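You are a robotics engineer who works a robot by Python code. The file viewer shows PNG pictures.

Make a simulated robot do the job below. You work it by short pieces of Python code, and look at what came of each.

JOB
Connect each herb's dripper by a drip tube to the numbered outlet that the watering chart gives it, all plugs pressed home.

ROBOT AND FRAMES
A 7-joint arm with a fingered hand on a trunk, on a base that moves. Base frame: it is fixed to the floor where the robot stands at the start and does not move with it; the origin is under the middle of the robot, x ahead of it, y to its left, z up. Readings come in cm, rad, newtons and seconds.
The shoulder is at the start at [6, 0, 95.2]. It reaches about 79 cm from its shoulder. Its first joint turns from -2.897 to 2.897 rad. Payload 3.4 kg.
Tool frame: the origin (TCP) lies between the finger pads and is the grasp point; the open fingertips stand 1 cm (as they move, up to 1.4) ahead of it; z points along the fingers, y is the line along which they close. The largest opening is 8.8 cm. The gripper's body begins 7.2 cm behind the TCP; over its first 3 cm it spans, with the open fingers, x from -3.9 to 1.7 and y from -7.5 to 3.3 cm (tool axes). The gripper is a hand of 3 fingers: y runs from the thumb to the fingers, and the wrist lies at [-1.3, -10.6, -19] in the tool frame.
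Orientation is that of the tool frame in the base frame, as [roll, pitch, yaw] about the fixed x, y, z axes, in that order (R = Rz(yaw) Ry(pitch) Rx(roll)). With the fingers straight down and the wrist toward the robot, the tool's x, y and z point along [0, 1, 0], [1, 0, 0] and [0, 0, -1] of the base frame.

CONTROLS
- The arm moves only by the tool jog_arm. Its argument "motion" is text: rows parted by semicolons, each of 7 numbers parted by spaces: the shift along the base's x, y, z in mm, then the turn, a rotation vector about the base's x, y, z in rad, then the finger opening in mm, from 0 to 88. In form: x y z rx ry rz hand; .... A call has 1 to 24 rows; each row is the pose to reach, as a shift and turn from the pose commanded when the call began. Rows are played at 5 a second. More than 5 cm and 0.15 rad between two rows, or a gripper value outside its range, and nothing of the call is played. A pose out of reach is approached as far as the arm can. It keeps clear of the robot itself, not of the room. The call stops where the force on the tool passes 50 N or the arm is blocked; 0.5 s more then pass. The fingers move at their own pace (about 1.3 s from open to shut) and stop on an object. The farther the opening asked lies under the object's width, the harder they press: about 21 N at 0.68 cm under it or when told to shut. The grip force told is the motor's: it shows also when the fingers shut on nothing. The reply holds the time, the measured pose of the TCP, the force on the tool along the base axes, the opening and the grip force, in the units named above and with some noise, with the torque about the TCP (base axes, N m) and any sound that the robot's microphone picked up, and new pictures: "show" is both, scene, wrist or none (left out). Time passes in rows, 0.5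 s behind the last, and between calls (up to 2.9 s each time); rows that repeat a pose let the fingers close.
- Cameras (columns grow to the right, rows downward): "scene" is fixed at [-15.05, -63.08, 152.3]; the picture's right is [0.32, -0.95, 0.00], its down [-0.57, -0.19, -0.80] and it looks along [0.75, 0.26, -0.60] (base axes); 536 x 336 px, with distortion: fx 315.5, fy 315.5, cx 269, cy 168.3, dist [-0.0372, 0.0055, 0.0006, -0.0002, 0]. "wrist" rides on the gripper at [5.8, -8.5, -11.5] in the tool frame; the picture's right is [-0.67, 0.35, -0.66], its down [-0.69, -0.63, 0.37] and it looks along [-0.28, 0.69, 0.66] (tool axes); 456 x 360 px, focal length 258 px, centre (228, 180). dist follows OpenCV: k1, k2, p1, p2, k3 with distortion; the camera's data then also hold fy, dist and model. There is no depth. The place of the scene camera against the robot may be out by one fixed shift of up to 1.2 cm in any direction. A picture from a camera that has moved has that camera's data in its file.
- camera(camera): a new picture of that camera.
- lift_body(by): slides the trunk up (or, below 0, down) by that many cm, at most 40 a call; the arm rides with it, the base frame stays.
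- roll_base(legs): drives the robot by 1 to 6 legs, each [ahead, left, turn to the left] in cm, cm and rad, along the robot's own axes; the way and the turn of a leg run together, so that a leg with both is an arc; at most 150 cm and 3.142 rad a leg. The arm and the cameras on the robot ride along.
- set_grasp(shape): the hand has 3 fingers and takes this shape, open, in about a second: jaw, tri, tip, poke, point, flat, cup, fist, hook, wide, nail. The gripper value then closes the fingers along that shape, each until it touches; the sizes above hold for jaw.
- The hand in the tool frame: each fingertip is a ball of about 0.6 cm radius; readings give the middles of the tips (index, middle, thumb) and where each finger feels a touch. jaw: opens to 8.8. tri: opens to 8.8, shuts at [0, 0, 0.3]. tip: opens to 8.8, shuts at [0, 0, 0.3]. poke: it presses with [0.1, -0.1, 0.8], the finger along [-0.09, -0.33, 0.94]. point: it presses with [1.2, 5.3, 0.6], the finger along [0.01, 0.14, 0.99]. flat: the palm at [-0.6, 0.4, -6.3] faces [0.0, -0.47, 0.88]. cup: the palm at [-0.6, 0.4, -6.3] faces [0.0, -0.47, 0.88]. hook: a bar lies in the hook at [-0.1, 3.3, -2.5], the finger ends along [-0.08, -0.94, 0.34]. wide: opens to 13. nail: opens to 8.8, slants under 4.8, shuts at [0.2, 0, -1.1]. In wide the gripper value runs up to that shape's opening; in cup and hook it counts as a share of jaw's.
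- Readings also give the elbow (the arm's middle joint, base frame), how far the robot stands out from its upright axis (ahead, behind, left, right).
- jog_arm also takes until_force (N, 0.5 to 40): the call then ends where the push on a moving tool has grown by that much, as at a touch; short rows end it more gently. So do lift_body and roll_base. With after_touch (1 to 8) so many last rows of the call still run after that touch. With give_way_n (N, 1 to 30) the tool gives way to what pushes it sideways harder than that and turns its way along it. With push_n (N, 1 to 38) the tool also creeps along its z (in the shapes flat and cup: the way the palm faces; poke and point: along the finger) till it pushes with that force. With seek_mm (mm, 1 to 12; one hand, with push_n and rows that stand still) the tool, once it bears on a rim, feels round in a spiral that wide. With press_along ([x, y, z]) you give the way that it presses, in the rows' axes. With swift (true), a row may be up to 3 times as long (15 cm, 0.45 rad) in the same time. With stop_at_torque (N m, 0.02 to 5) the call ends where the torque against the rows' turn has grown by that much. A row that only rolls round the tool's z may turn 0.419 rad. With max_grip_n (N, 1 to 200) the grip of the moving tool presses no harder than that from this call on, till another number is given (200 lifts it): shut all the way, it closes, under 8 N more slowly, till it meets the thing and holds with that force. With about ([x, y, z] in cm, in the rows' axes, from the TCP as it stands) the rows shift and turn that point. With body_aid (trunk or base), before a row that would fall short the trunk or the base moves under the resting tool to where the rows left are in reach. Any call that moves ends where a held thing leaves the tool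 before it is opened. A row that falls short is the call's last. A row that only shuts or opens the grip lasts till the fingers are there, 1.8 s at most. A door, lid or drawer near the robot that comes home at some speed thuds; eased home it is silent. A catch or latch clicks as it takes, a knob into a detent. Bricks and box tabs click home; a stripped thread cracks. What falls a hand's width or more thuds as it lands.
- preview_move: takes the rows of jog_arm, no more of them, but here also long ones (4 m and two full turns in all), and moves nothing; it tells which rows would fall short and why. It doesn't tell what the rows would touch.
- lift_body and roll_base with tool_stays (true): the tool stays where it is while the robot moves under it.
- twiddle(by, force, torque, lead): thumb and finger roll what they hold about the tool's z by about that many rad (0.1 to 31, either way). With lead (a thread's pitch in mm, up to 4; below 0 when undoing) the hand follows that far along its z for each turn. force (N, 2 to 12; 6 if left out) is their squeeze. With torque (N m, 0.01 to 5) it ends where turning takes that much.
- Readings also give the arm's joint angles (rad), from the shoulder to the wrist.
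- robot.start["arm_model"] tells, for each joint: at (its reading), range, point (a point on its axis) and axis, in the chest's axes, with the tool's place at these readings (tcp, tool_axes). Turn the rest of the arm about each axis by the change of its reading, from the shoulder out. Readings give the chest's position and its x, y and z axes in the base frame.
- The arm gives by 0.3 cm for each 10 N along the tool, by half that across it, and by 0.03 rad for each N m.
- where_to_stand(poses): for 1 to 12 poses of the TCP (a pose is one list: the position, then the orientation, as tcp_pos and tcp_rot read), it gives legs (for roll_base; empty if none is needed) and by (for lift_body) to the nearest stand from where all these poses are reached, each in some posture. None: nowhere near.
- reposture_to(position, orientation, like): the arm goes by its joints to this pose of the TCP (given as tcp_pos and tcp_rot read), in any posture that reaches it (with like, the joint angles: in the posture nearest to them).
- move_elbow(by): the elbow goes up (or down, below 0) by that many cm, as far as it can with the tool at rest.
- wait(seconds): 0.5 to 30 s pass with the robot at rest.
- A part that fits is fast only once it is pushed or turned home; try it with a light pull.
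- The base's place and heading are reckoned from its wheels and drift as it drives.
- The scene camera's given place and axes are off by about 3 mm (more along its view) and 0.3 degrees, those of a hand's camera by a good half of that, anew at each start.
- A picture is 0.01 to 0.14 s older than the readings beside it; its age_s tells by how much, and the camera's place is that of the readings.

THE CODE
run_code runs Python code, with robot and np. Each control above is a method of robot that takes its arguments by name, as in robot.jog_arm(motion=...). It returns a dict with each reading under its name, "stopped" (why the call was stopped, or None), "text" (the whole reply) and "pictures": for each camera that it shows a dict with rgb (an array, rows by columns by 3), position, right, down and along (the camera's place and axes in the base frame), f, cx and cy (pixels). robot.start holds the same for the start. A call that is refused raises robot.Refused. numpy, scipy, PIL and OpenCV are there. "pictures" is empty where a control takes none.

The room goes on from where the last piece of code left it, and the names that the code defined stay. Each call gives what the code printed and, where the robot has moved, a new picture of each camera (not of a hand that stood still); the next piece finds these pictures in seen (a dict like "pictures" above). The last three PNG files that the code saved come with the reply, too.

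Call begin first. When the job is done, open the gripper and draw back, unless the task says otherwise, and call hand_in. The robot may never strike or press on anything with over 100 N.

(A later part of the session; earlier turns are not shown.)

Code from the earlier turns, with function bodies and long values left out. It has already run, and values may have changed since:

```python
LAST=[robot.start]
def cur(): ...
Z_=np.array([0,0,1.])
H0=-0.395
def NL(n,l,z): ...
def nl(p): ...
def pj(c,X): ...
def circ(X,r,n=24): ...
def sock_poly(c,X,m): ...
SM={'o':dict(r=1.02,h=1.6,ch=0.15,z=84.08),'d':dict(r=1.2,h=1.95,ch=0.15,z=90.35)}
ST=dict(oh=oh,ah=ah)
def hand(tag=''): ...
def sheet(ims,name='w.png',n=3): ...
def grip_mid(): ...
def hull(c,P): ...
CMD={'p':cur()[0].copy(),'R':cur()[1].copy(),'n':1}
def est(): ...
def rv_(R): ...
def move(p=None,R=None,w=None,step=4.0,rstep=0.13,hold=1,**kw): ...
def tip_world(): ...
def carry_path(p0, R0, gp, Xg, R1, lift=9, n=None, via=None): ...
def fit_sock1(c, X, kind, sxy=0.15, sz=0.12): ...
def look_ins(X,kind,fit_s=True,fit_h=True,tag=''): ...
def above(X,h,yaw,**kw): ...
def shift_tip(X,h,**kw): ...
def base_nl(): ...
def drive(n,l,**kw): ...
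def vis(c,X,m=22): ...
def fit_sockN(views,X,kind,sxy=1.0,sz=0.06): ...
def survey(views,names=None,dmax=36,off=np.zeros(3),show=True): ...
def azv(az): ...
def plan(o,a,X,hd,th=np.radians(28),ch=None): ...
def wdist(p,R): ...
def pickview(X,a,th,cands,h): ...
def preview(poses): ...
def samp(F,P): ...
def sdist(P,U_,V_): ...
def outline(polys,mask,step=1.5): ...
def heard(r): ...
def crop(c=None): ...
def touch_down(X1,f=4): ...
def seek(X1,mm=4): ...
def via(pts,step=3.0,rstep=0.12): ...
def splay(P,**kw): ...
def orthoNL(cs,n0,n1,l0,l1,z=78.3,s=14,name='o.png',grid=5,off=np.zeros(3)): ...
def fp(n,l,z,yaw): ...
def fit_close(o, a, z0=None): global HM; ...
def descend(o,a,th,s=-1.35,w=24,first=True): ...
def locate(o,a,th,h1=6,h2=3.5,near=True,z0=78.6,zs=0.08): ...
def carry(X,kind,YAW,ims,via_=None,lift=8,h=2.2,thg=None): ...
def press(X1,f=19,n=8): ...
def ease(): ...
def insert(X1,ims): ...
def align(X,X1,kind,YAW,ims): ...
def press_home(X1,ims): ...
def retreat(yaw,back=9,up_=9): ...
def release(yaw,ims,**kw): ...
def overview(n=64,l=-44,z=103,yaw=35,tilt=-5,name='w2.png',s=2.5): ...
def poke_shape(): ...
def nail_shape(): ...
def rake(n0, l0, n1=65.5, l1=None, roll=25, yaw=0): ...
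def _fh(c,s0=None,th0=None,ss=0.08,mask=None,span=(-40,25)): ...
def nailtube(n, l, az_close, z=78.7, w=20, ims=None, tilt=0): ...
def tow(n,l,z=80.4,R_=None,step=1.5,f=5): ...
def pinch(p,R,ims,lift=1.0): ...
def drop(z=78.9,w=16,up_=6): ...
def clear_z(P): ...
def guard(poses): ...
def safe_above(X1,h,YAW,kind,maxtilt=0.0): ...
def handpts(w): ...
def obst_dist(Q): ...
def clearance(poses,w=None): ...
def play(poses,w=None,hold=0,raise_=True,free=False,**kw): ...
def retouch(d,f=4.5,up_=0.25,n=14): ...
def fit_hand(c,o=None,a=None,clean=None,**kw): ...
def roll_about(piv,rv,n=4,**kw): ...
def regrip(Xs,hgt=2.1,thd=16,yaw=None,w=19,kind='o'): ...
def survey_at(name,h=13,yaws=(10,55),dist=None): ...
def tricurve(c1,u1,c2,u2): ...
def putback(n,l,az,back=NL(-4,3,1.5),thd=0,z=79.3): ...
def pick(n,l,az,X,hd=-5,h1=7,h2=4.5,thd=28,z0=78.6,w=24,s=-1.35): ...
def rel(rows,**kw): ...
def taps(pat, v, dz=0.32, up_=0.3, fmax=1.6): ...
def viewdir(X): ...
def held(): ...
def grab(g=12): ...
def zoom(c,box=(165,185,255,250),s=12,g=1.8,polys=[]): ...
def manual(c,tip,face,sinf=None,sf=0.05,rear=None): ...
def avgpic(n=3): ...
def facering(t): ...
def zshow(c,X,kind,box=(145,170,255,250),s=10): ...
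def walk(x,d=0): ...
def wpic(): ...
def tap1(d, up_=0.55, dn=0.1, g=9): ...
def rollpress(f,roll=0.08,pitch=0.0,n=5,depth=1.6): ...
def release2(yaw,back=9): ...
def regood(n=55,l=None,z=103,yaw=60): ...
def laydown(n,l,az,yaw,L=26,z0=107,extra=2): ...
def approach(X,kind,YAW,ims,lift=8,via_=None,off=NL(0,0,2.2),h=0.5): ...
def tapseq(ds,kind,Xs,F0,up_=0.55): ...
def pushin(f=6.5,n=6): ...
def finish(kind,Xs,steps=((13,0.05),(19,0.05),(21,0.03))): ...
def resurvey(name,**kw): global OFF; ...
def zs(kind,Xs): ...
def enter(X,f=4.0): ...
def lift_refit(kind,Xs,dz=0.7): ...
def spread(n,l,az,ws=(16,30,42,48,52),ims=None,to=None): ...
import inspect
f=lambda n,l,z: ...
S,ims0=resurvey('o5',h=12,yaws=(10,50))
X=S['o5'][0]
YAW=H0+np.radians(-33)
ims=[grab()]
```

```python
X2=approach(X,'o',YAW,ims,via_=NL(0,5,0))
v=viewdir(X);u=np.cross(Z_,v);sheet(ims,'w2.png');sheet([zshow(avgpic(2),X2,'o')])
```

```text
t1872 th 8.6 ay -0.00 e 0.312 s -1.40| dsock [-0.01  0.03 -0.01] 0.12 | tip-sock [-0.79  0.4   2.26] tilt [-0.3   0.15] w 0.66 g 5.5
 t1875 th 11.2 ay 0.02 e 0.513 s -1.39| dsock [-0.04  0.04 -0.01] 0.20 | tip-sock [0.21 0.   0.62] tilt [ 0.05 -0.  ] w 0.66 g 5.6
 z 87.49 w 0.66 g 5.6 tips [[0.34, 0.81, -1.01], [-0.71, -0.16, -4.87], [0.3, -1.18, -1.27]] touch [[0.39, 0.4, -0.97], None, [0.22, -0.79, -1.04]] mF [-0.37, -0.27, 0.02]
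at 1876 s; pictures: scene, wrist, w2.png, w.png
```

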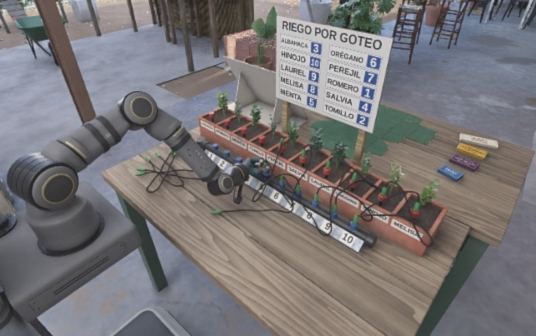

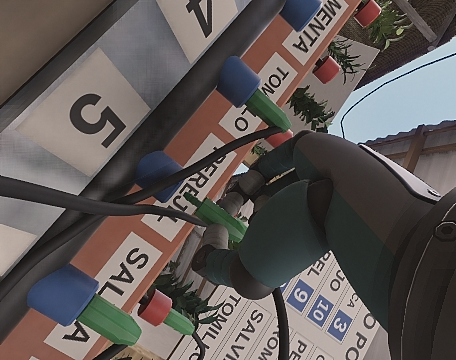

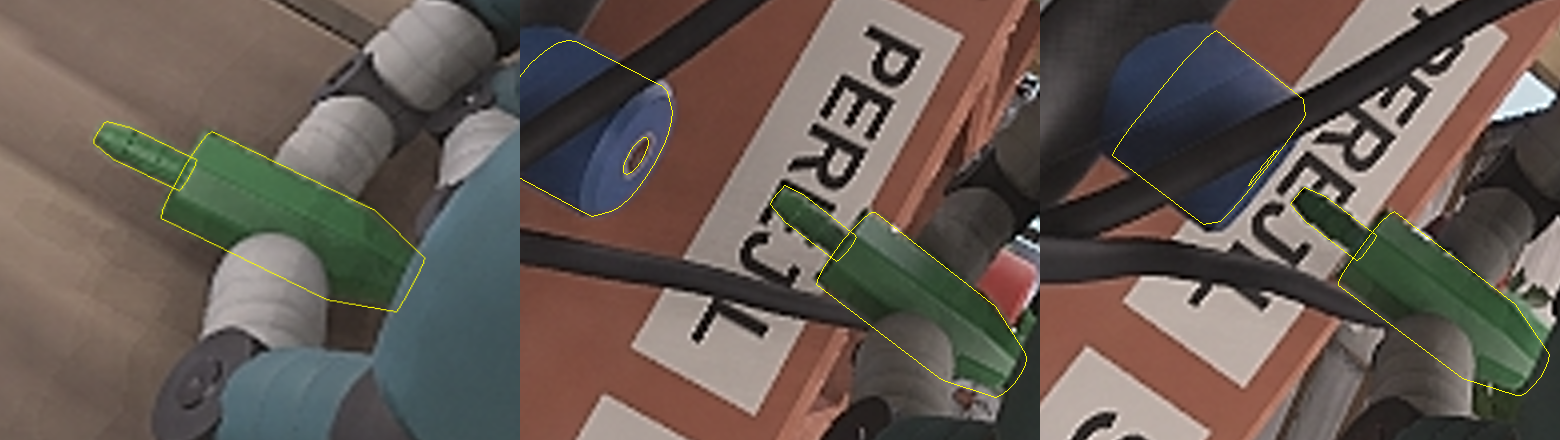

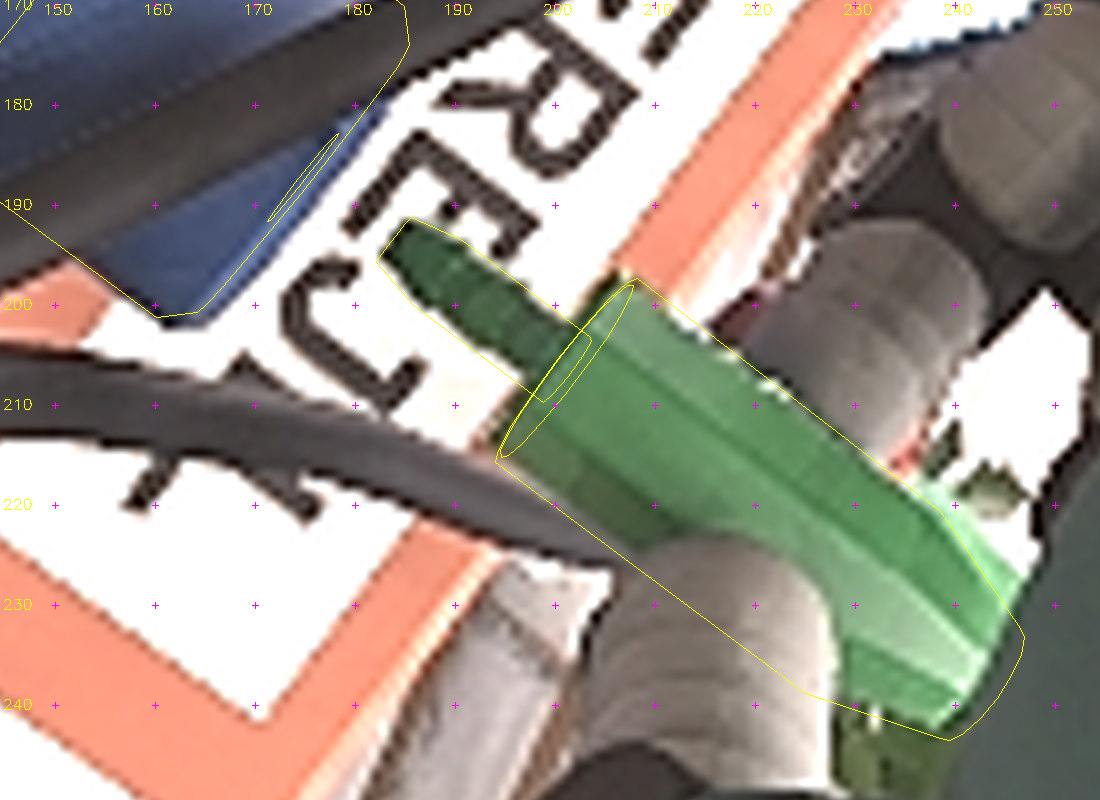

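```python
c=wpic();oh0,ah0=ST['oh'].copy(),ST['ah'].copy();print(oh0,ah0,nl(tip_world()[0]-X2),nl(c['position']))
manual(c,np.array([184.2,193.6]),np.array([200.3,205.2]),0.13);print(ST['oh'],ST['ah']);print(nl(X2),nl(v),nl(u))
sheet([zshow(avgpic(2),X2,'o')])
```

```text
[ 1.66 -0.16 -0.78] [0.98 0.02 0.19] [0.17 0.04 0.61] [61.78 -6.72 83.43]
th 11.3 ay -0.00 s 1.41 res [-1.1 -0.9  1.1  1.1  0.  -0.5 -0.1  0.3 -0. ] tip-X [0.16 0.05 0.57] tilt [ 0.04 -0.02]
[ 1.69 -0.14 -0.79] [ 0.98 -0.    0.2 ]
[75.96 -5.92 84.1 ] [1.   0.06 0.  ] [-0.06  1.   -0.  ]
at 1880 s; pictures: w.png
```

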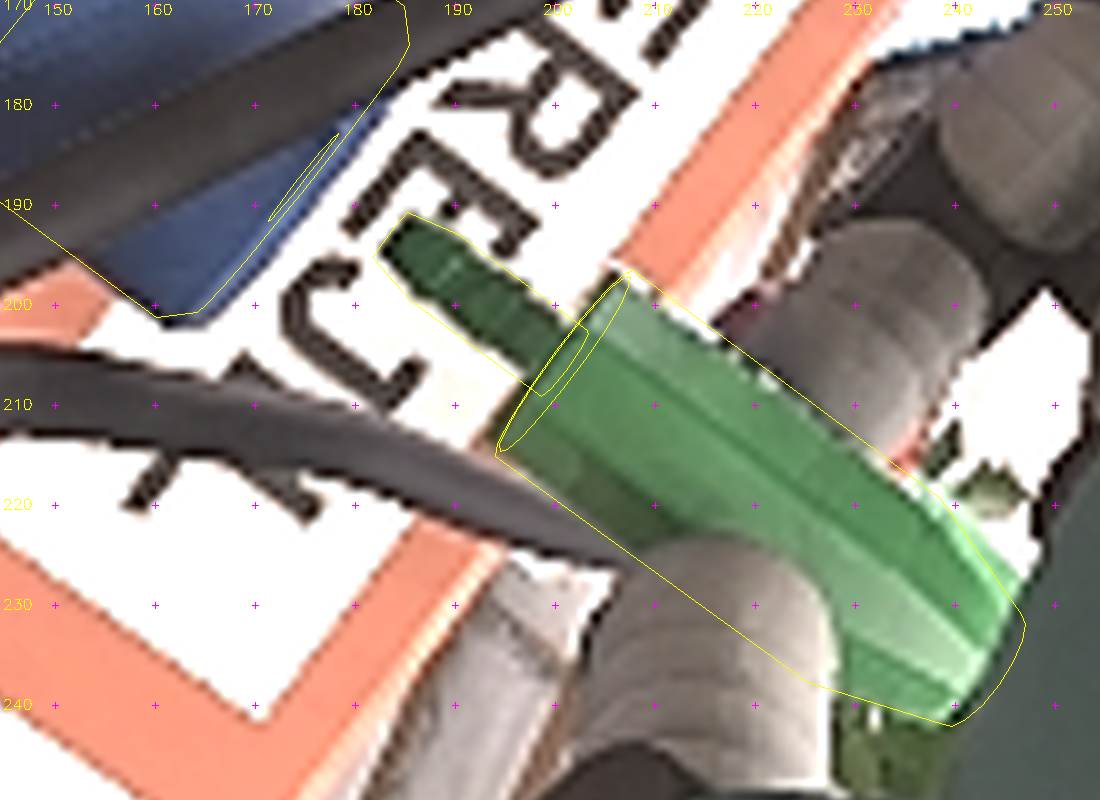

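```python
dep=enter(X2-0.10*v+0.0*u); sheet([zs('o',X2)])
```

```text
touch: depth -0.13 F [0.4, -0.7, 1.1] g 7.6 stopped in row 11: the force on the tool changed b []
enter: depth 0.06 F(v,u,z) -0.1 0.6 3.0 []
 z 86.80 w 0.63 g 12.3 tips [[0.53, 0.81, -1.02], [-0.67, -0.17, -4.92], [0.18, -1.13, -1.22]] touch [[0.46, 0.55, -0.97], None, [0.26, -0.69, -1.18]] mF [0.09, 0.6, 2.97]
at 1884 s; pictures: scene, wrist, w.png
```

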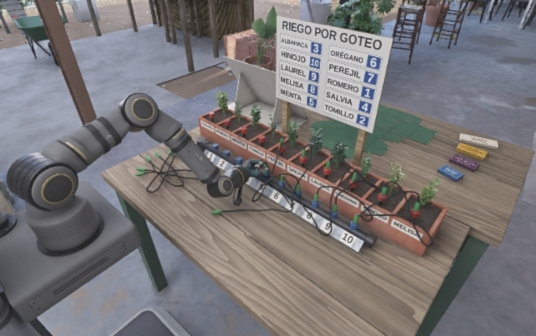

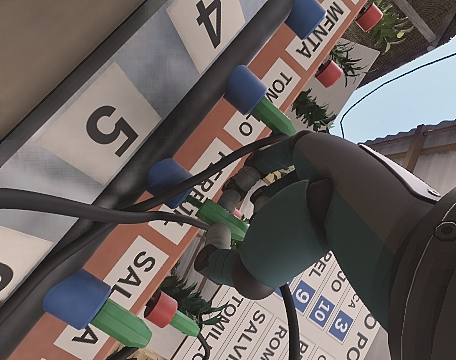

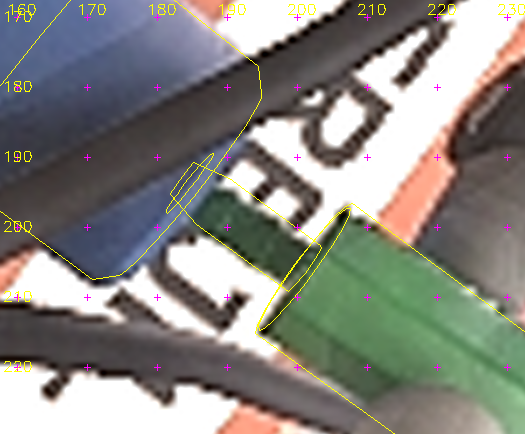

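```python
tapseq([(0,0.09),(-0.22,0.09),(0.22,0.09)],'o',X2,3.0)
```

```text
(0, 0.09) F(v,u,z) 0.0 0.2 2.3 w 0.67 x 0.33 0.15
(-0.22, 0.09) F(v,u,z) -0.2 0.3 2.3 w 0.63 x 0.31 0.19
(0.22, 0.09) F(v,u,z) 0.3 0.5 1.6 w 0.67 x 0.34 0.17
at 1895 s; pictures: scene, wrist, w.png
```

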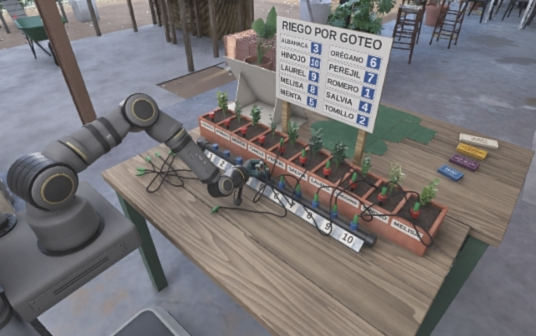

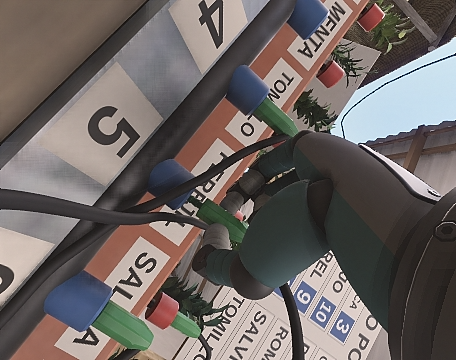

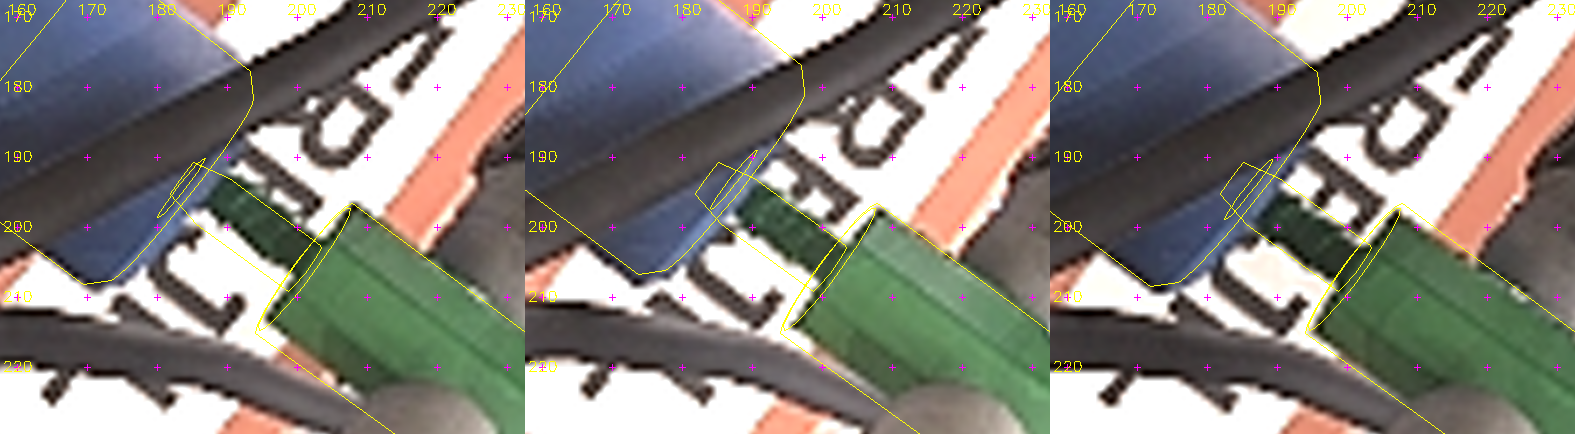

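```python
pushin(5.0,5);sheet([zs('o',X2)])
```

```text
dz -0.04 F(v,u,z) -0.6 0.6 3.6 []
 z 86.70 w 0.66 g 12.7 tips [[0.45, 0.85, -0.96], [-0.68, -0.18, -4.84], [0.07, -1.01, -1.2]] touch [[0.41, 0.5, -0.95], None, [0.14, -0.74, -1.15]] mF [-0.38, 0.79, 3.64]
at 1898 s; pictures: scene, wrist, w.png
```

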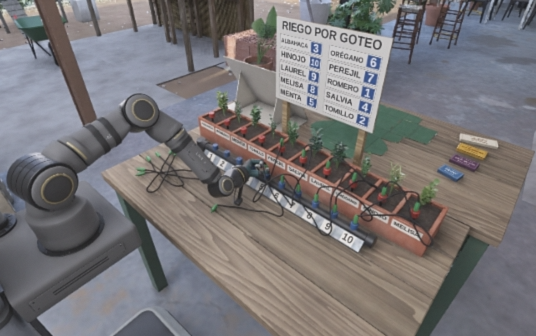

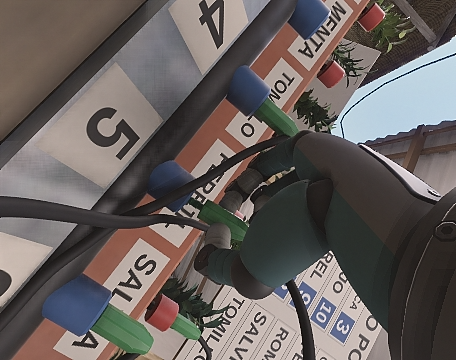

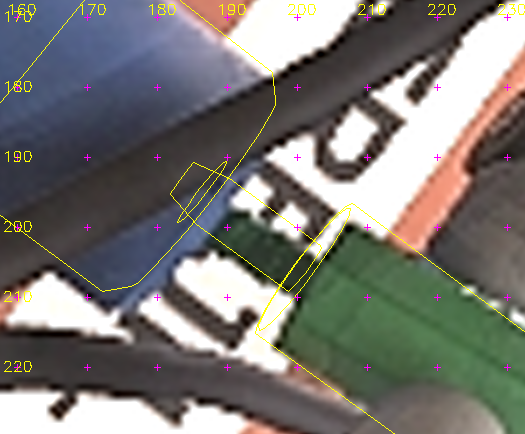

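```python
ok=rollpress(6,0.12,depth=1.9);sheet([zs('o',X2)])
```

```text
rollpress dz -0.10 F(h,y,z) -1.1 -0.6 5.6 [] None
 z 86.60 w 0.62 g 21.1 tips [[0.29, 0.82, -1.1], [-0.68, -0.18, -4.84], [0.25, -1.08, -1.16]] touch [[0.29, 0.47, -1.08], None, [0.21, -0.76, -1.22]] mF [-1.09, 0.59, 5.63]
at 1900 s; pictures: scene, wrist, w.png
```

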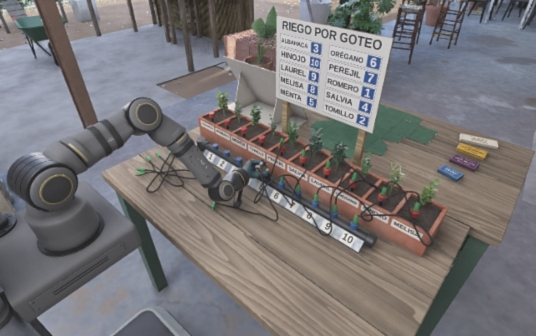

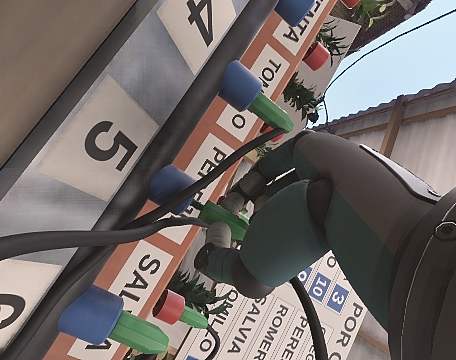

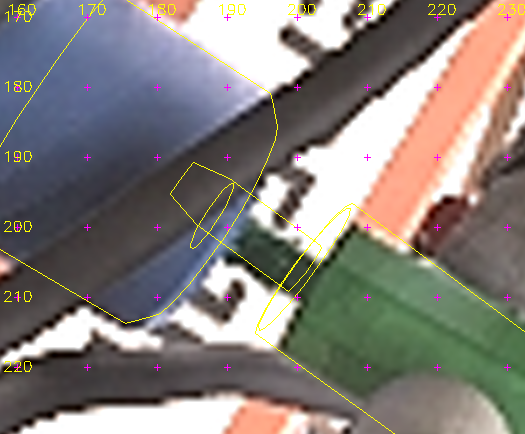

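```python
c=avgpic(2);cp=c['position'];print(nl(cp))
vv=(X2-cp)*[1,1,0];D=np.linalg.norm(vv);vv/=D
print('hidden cm',(X2[2]-cp[2])/D*0.95,'px/cm',np.linalg.norm(pj(c,X2+Z_)[0]-pj(c,X2)[0]))
print('rim',pj(c,X2-0.95*vv),'bore',pj(c,X2))
sheet([zoom(c,(150,165,250,245),11,1.3,polys=sock_poly(c,X2,SM['o'])+[hull(c,circ(X2,0.3))])])
```

```text
[61.77 -6.41 81.55]
hidden cm 0.17057213804250648 px/cm 17.613465522345432
rim [[190.59 200.05]] bore [[187.81 198.32]]
at 1900 s; pictures: w.png
```

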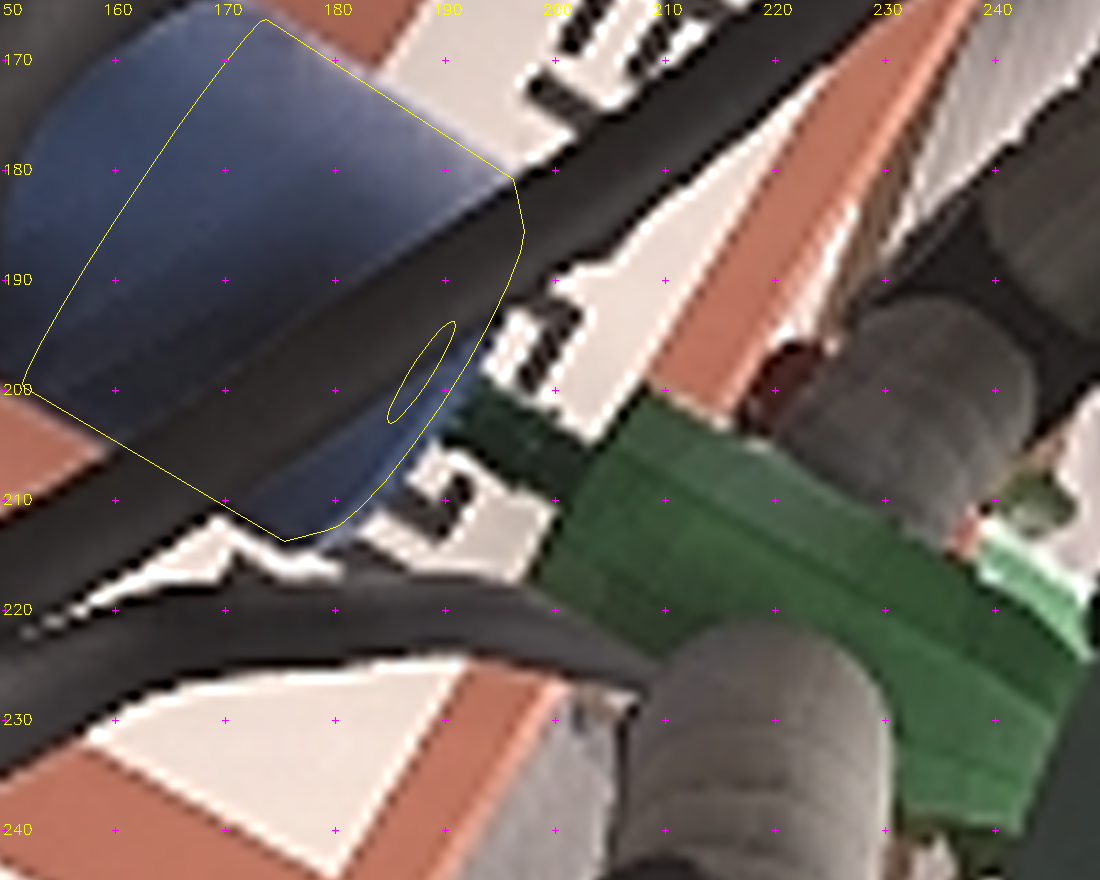

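```python
ok=rollpress(6,0.0,pitch=0.16,depth=2.1,n=6);c=avgpic(2);print(nl(c['position']))
sheet([zoom(c,(150,165,250,245),11,1.3,polys=sock_poly(c,X2,SM['o'])+[hull(c,circ(X2,0.3))])])
```

```text
rollpress dz -0.08 F(h,y,z) -0.5 -0.5 6.2 [] None
 z 86.52 w 0.63 g 20.9 tips [[0.29, 0.82, -1.1], [-0.68, -0.18, -4.84], [0.25, -1.08, -1.16]] touch [[0.36, 0.6, -1.13], None, [0.21, -0.67, -1.23]] mF [-0.69, 0.13, 6.15]
[61.75 -6.31 83.47]
at 1902 s; pictures: scene, wrist, w.png
```

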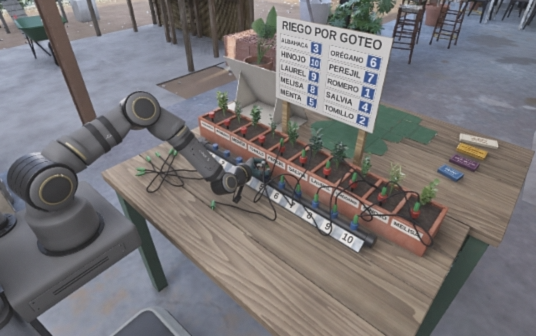

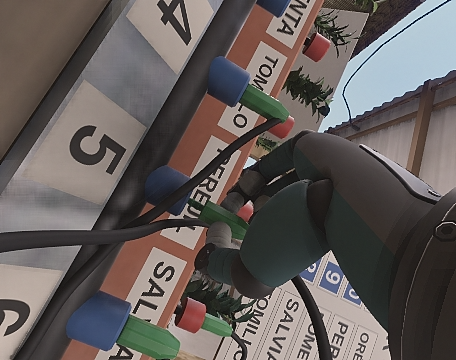

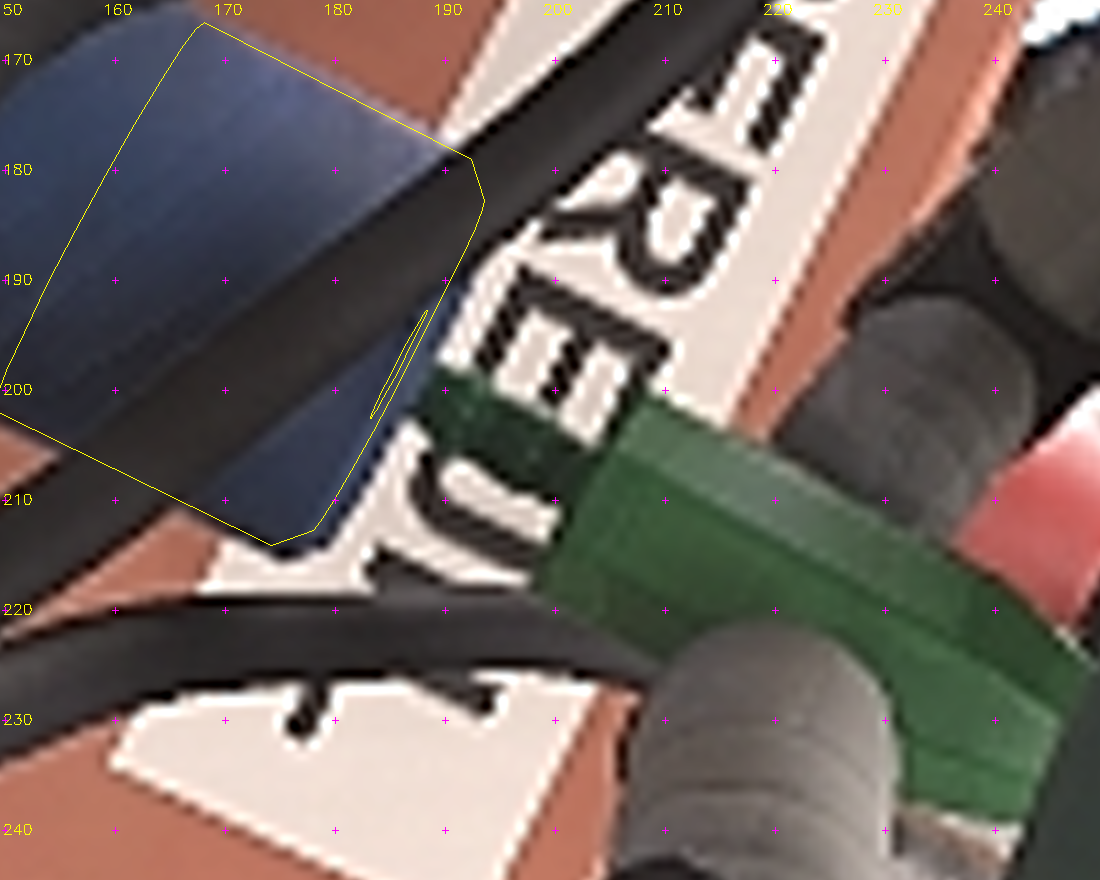

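```python
ok=rollpress(12,0.02,pitch=0.04,depth=2.0);ims=[zs('o',X2)]
if not ok and held():
    ok=rollpress(18,0.04,pitch=0.02);ims.append(zs('o',X2))
sheet(ims);print(nl(wpic()['position']))
```

```text
rollpress dz -0.15 F(h,y,z) -0.7 -0.0 11.5 [] None
 z 86.37 w 0.63 g 21.4 tips [[0.29, 0.82, -1.1], [-0.68, -0.18, -4.84], [0.13, -0.98, -1.29]] touch [[0.38, 0.48, -0.92], None, [0.09, -0.72, -1.18]] mF [-0.42, 0.62, 11.51]
rollpress dz -0.10 F(h,y,z) -0.5 -0.3 18.0 [] None
 z 86.27 w 0.68 g 21.2 tips [[0.29, 0.82, -1.1], [-0.68, -0.18, -4.84], [0.02, -1.06, -1.32]] touch [[0.28, 0.47, -1.01], None, [0.03, -0.59, -1.15]] mF [-0.54, 0.22, 18.03]
[61.7  -6.09 83.58]
at 1906 s; pictures: scene, wrist, w.png
```

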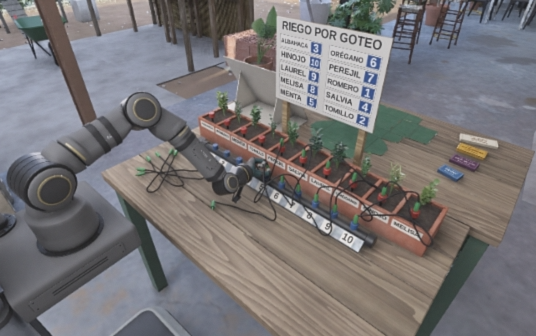

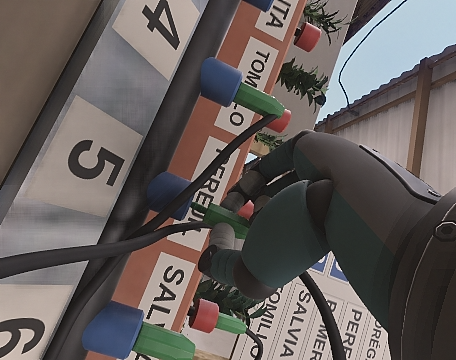

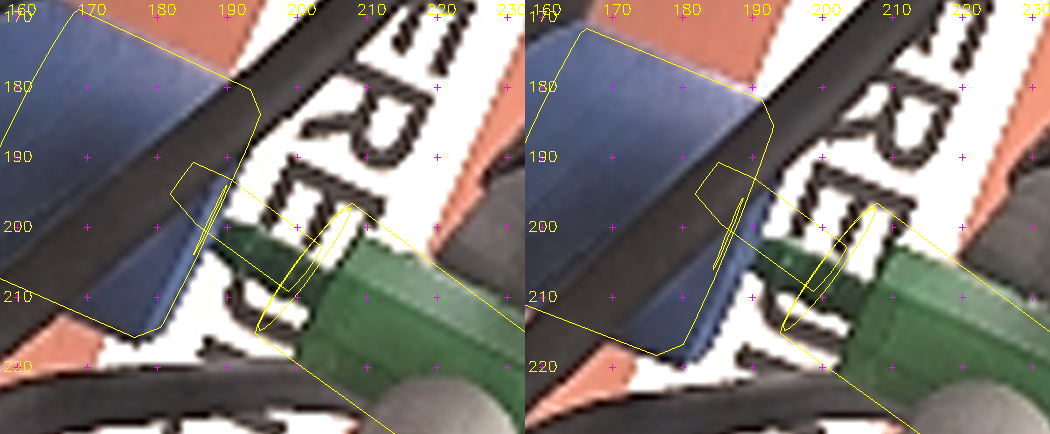

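```python
p,R=cur();g=p+R@grip_mid()[0];print('grip-X v,u,z',(g-X2)@v,(g-X2)@u,(g-X2)[2],grip_mid())
t=LAST[0]['touch'];g=p+R@((np.array(t[0])+t[2])/2);print('touchmid',(g-X2)@v,(g-X2)@u)
rel([0.35*Z_]*3);print(LAST[0]['mean force'])
X3=lift_refit('o',X2,0.8);c=avgpic(2);sheet([zshow(c,X2,'o',box=(150,170,255,250))])
```

```text
grip-X v,u,z 0.24604613238556064 -0.334774719683023 2.4192682069468248 (array([ 0.16, -0.09, -1.15]), array([0.07, 1.  , 0.06]))
touchmid 0.3145694588406268 -0.34524138994473746
[0.07, 0.31, 12.22]
 t1909 th 27.4 ay -0.02 e 0.466 s -1.40| dsock [-0.01  0.04  0.02] 0.21 | tip-sock [ 0.72 -0.23  0.9 ] tilt [0.18 0.07] w 0.72 g 3.7
 z 86.59 w 0.72 g 3.7 tips [[0.27, 0.8, -0.99], [-0.69, -0.25, -4.59], [0.15, -1.19, -1.15]] touch [[0.33, 0.37, -1.0], None, [0.16, -0.77, -1.25]] mF [0.44, 0.16, -0.11]
tip v,u 0.70 -0.27 tilt v,u 0.18 0.06
at 1910 s; pictures: scene, wrist, w.png
```

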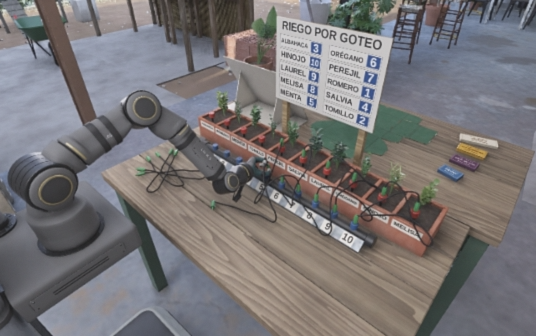

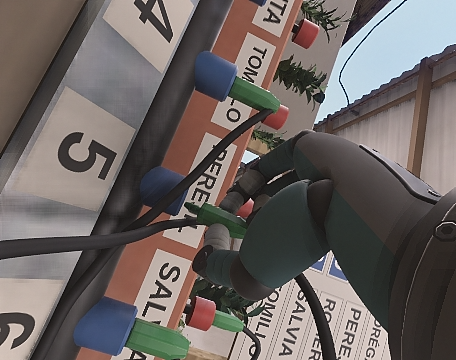

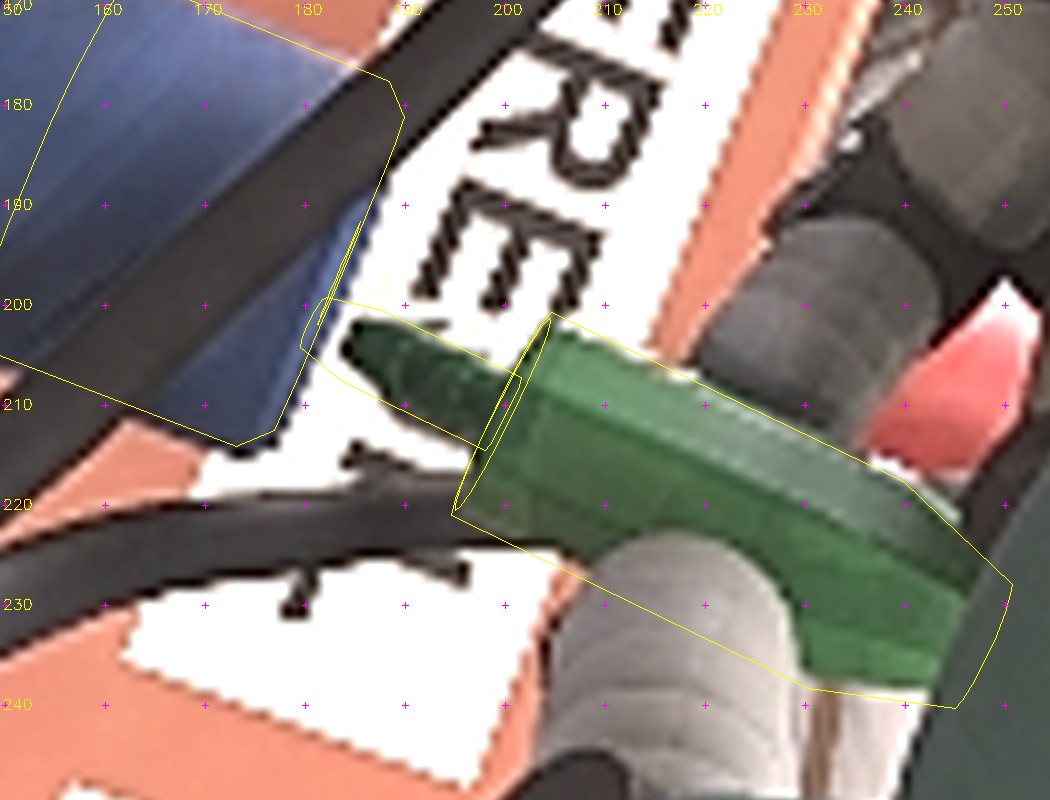

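```python
rel([0.5*Z_,1.0*Z_,1.0*Z_,1.0*Z_],max_grip_n=10);rel([0*Z_]*2);hand()
pm,Rm=cur();print(nl(pm-est()[0]));CMD.update(p=pm.copy(),R=Rm.copy(),n=1)
c=avgpic(4);print(nl(c['position']),grip_mid())
sheet([zoom(c,(172,185,255,245),14,1.5)])
```

```text
z 87.71 w 0.68 g 4.4 tips [[0.27, 0.8, -0.99], [-0.73, -0.29, -4.7], [0.26, -1.29, -1.18]] touch [[0.3, 0.45, -0.97], None, [0.06, -0.83, -1.13]] mF [0.1, -0.4, -0.09]
[-0.02 -0.14 -0.71]
[61.71 -6.22 84.99] (array([ 0.22, -0.22, -1.07]), array([0.  , 1.  , 0.05]))
at 1915 s; pictures: scene, wrist, w.png
```

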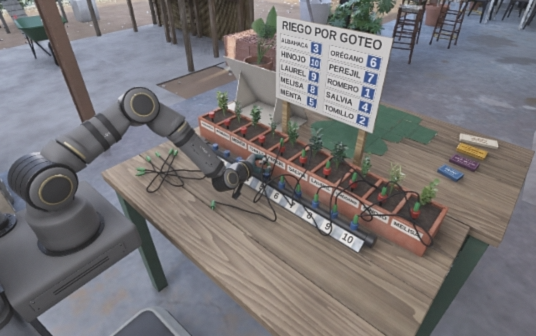

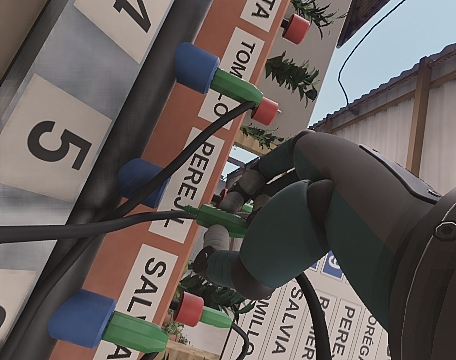

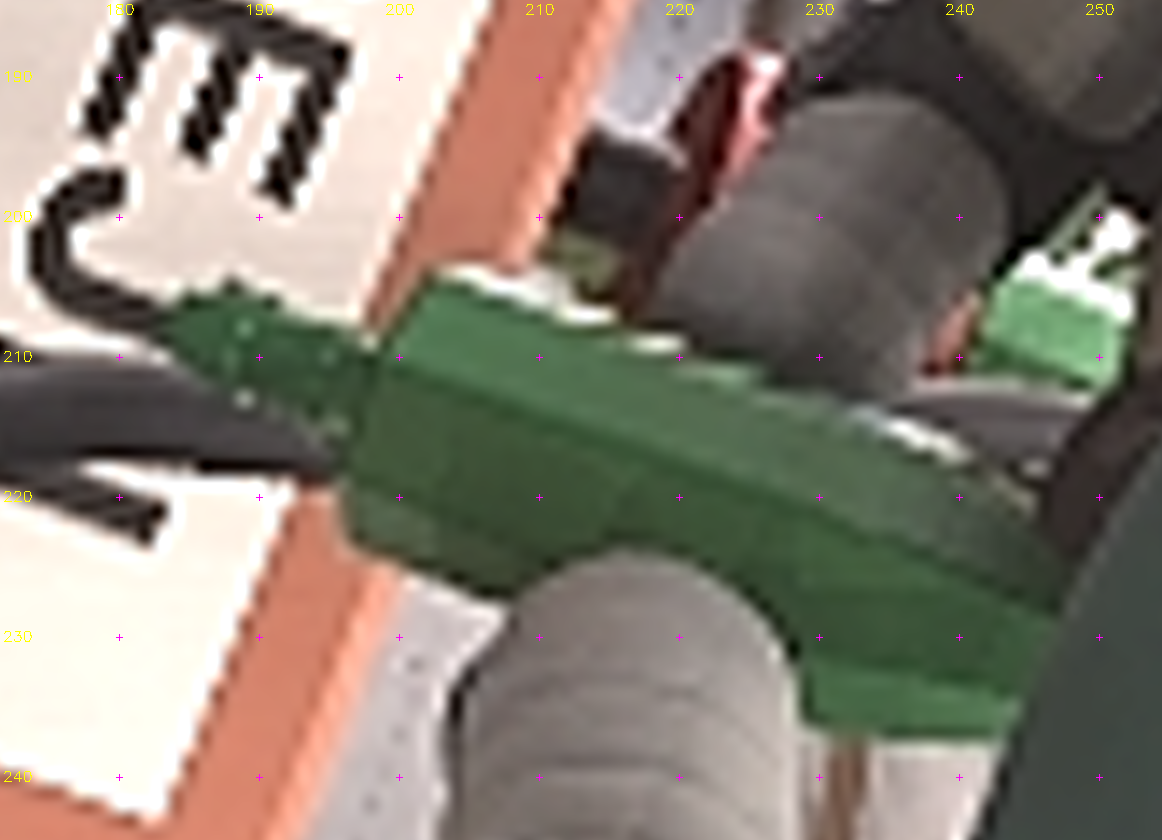

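```python
manual(c,np.array([183.2,207.0]),np.array([199.5,213.4]),-0.33)
r=safe_above(X2,0.6,YAW,'o');rel([0*Z_]*2);hand()
c=avgpic(3);print(nl(c['position']),nl(tip_world()[0]-X2))
sheet([zshow(c,X2,'o',box=(150,175,255,255))])
```

```text
th 43.7 ay 0.08 s 1.41 res [-1.1 -0.2  1.1  0.3  0.  -0.5  0.   1.3 -0.5] tip-X [ 1.43 -0.56  1.36] tilt [ 0.45 -0.01]
 z 86.75 w 0.68 g 4.5 tips [[0.27, 0.8, -0.99], [-0.73, -0.29, -4.7], [0.26, -1.29, -1.18]] touch [[0.22, 0.41, -0.89], None, [0.08, -0.82, -1.05]] mF [-0.18, -0.31, -0.2]
[61.71 -6.45 91.38] [-0.07  0.04  0.59]
at 1918 s; pictures: scene, wrist, w.png
```

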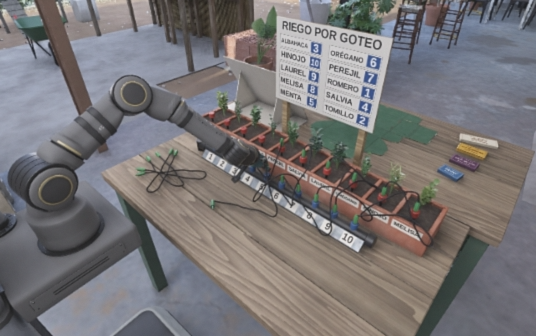

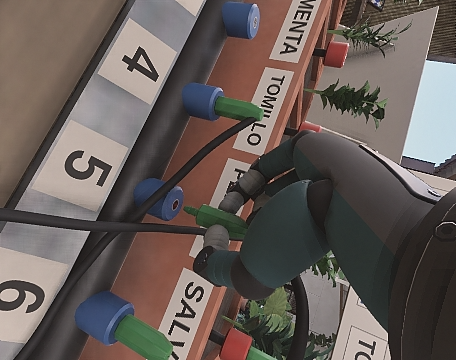

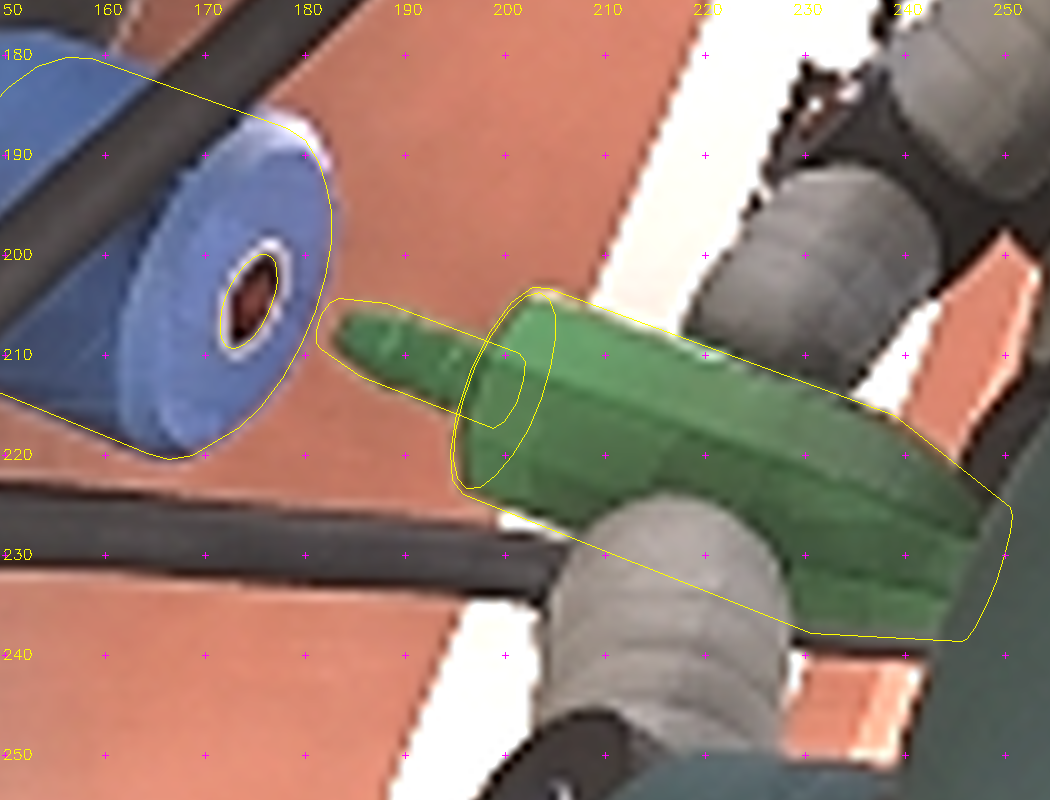

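```python
dep=touch_down(X2-0.05*v+0.02*u,1.5);rel([0*Z_]*2);hand();sheet([zs('o',X2),zoom(wpic(),(165,185,240,247),7,1.5)],n=2)
```

```text
touch: depth 0.03 F [0.3, 0.8, 0.9] g 5.2 stopped in row 9: the force on the tool changed by []
 z 86.08 w 0.64 g 4.3 tips [[0.27, 0.8, -0.99], [-0.68, -0.2, -4.83], [0.26, -1.29, -1.18]] touch [[0.38, 0.41, -0.92], None, [0.16, -0.79, -1.1]] mF [0.29, 0.26, 1.02]
at 1922 s; pictures: scene, wrist, w.png
```

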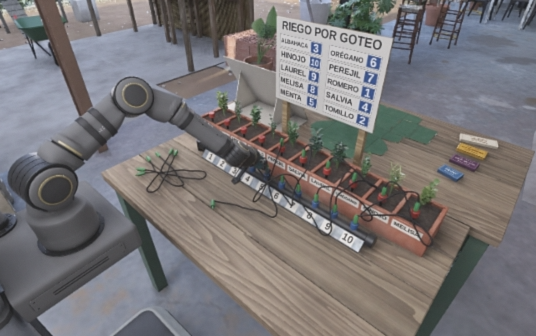

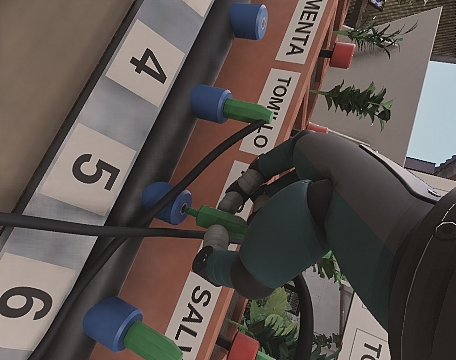

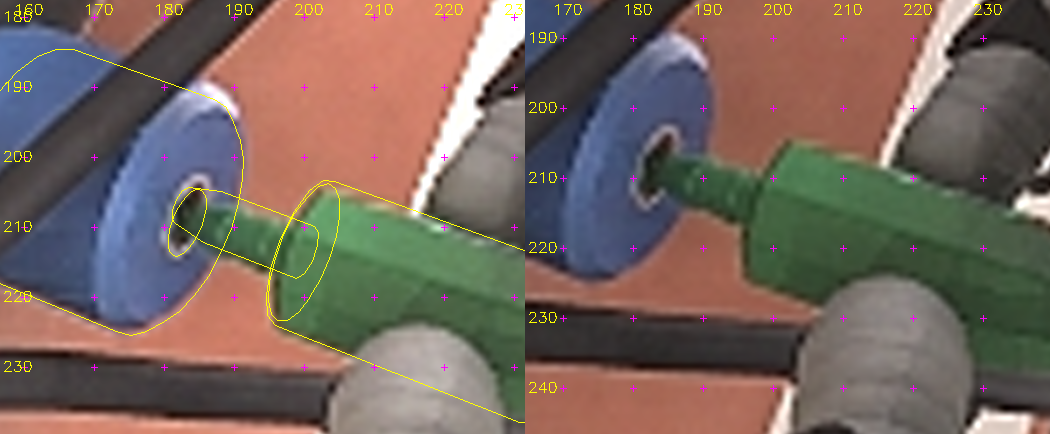

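```python
d=-0.25*v+0.02*u;U=0.3*Z_
rel([U,U+d,U+d]);r=rel([-U*0.5,-U,-U*1.4,-U*1.7,-U*1.7,-U*1.7,-U*1.7]);hand();sheet([zs('o',X2),zoom(wpic(),(165,185,240,247),7,1.5)],n=2)
```

```text
z 85.97 w 0.6 g 5.5 tips [[0.27, 0.8, -0.99], [-0.68, -0.2, -4.83], [0.2, -1.21, -1.1]] touch [[0.5, 0.5, -0.59], None, [0.17, -0.77, -1.04]] mF [0.52, 0.4, 0.94]
at 1924 s; pictures: scene, wrist, w.png
```

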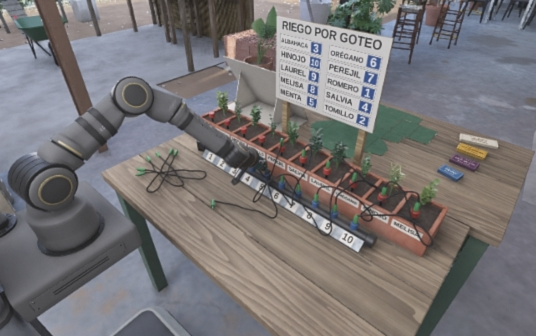

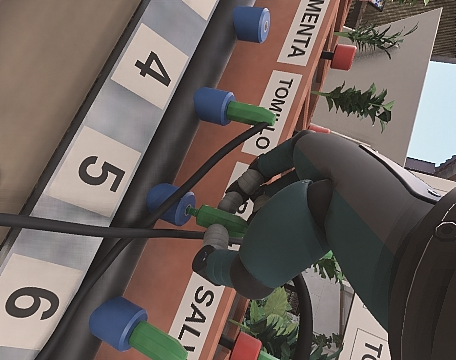

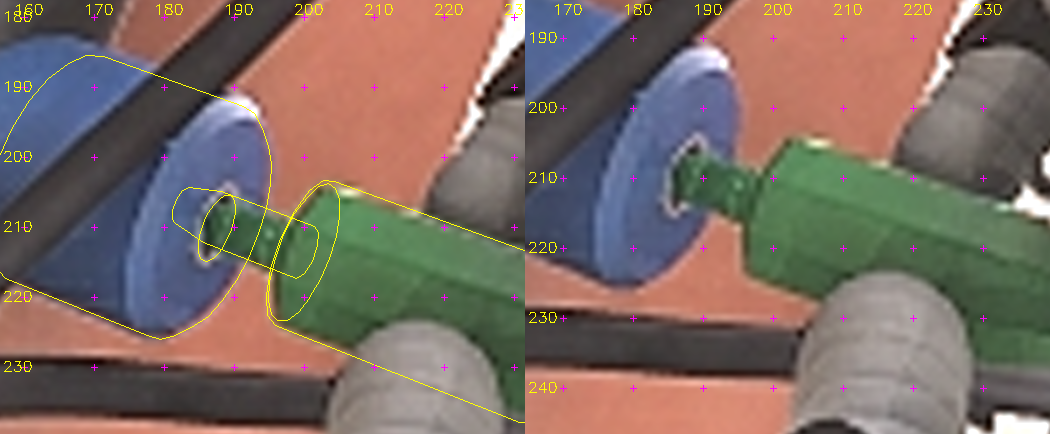

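```python
ok=pushin(6.5,6);sheet([zs('o',X2),zoom(wpic(),(165,185,240,247),7,1.5)],n=2)
```

```text
dz -0.27 F(v,u,z) 0.5 0.5 3.3 []
 z 85.66 w 0.58 g 12.8 tips [[0.27, 0.8, -0.99], [-0.71, -0.21, -4.88], [0.07, -1.08, -1.14]] touch [[0.39, 0.41, -0.65], None, [0.2, -0.73, -1.07]] mF [0.67, 0.3, 3.34]
at 1926 s; pictures: scene, wrist, w.png
```

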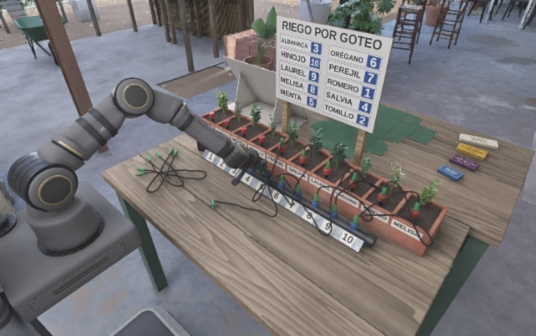

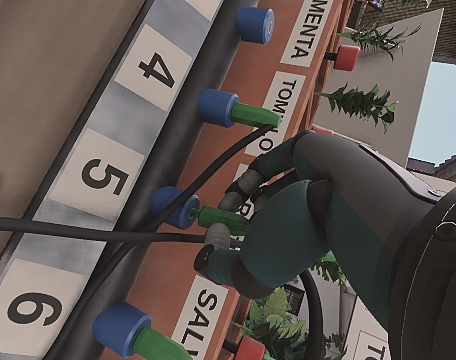

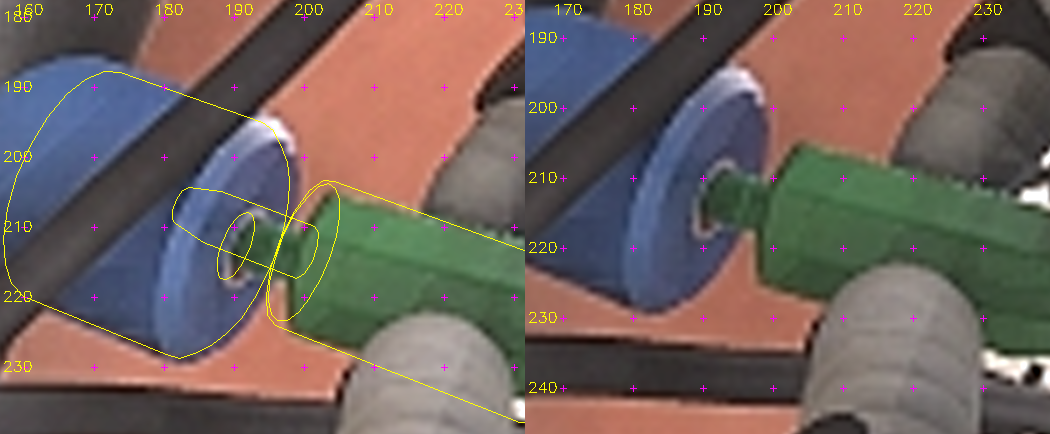

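```python
ok=finish('o',X2);print(ok);sheet([zs('o',X2),zoom(wpic(),(165,185,240,247),7,1.5)],n=2)
```

```text
rollpress dz -0.43 F(h,y,z) 0.9 0.2 10.1 [] None
 z 85.23 w 0.57 g 21.6 tips [[0.27, 0.8, -0.99], [-0.71, -0.21, -4.88], [0.16, -1.09, -1.15]] touch [[0.34, 0.47, -0.69], None, [0.21, -0.77, -0.84]] mF [0.68, -0.61, 10.05]
rollpress dz -0.49 F(h,y,z) 2.8 0.3 17.4 ['heard: snap'] None
 z 84.74 w 0.58 g 20.8 tips [[0.27, 0.8, -0.99], [-0.76, -0.17, -5.0], [0.06, -1.16, -1.22]] touch [[0.35, 0.49, -0.61], [-0.97, 0.19, -2.62], [0.12, -0.74, -0.94]] mF [1.83, -2.1, 17.36]
press: depth 1.41 [ 0.01 -0.01 -0.01] F [-0.96, -0.49, 16.36] g 21.5  []
True
at 1931 s; pictures: scene, wrist, w.png
```

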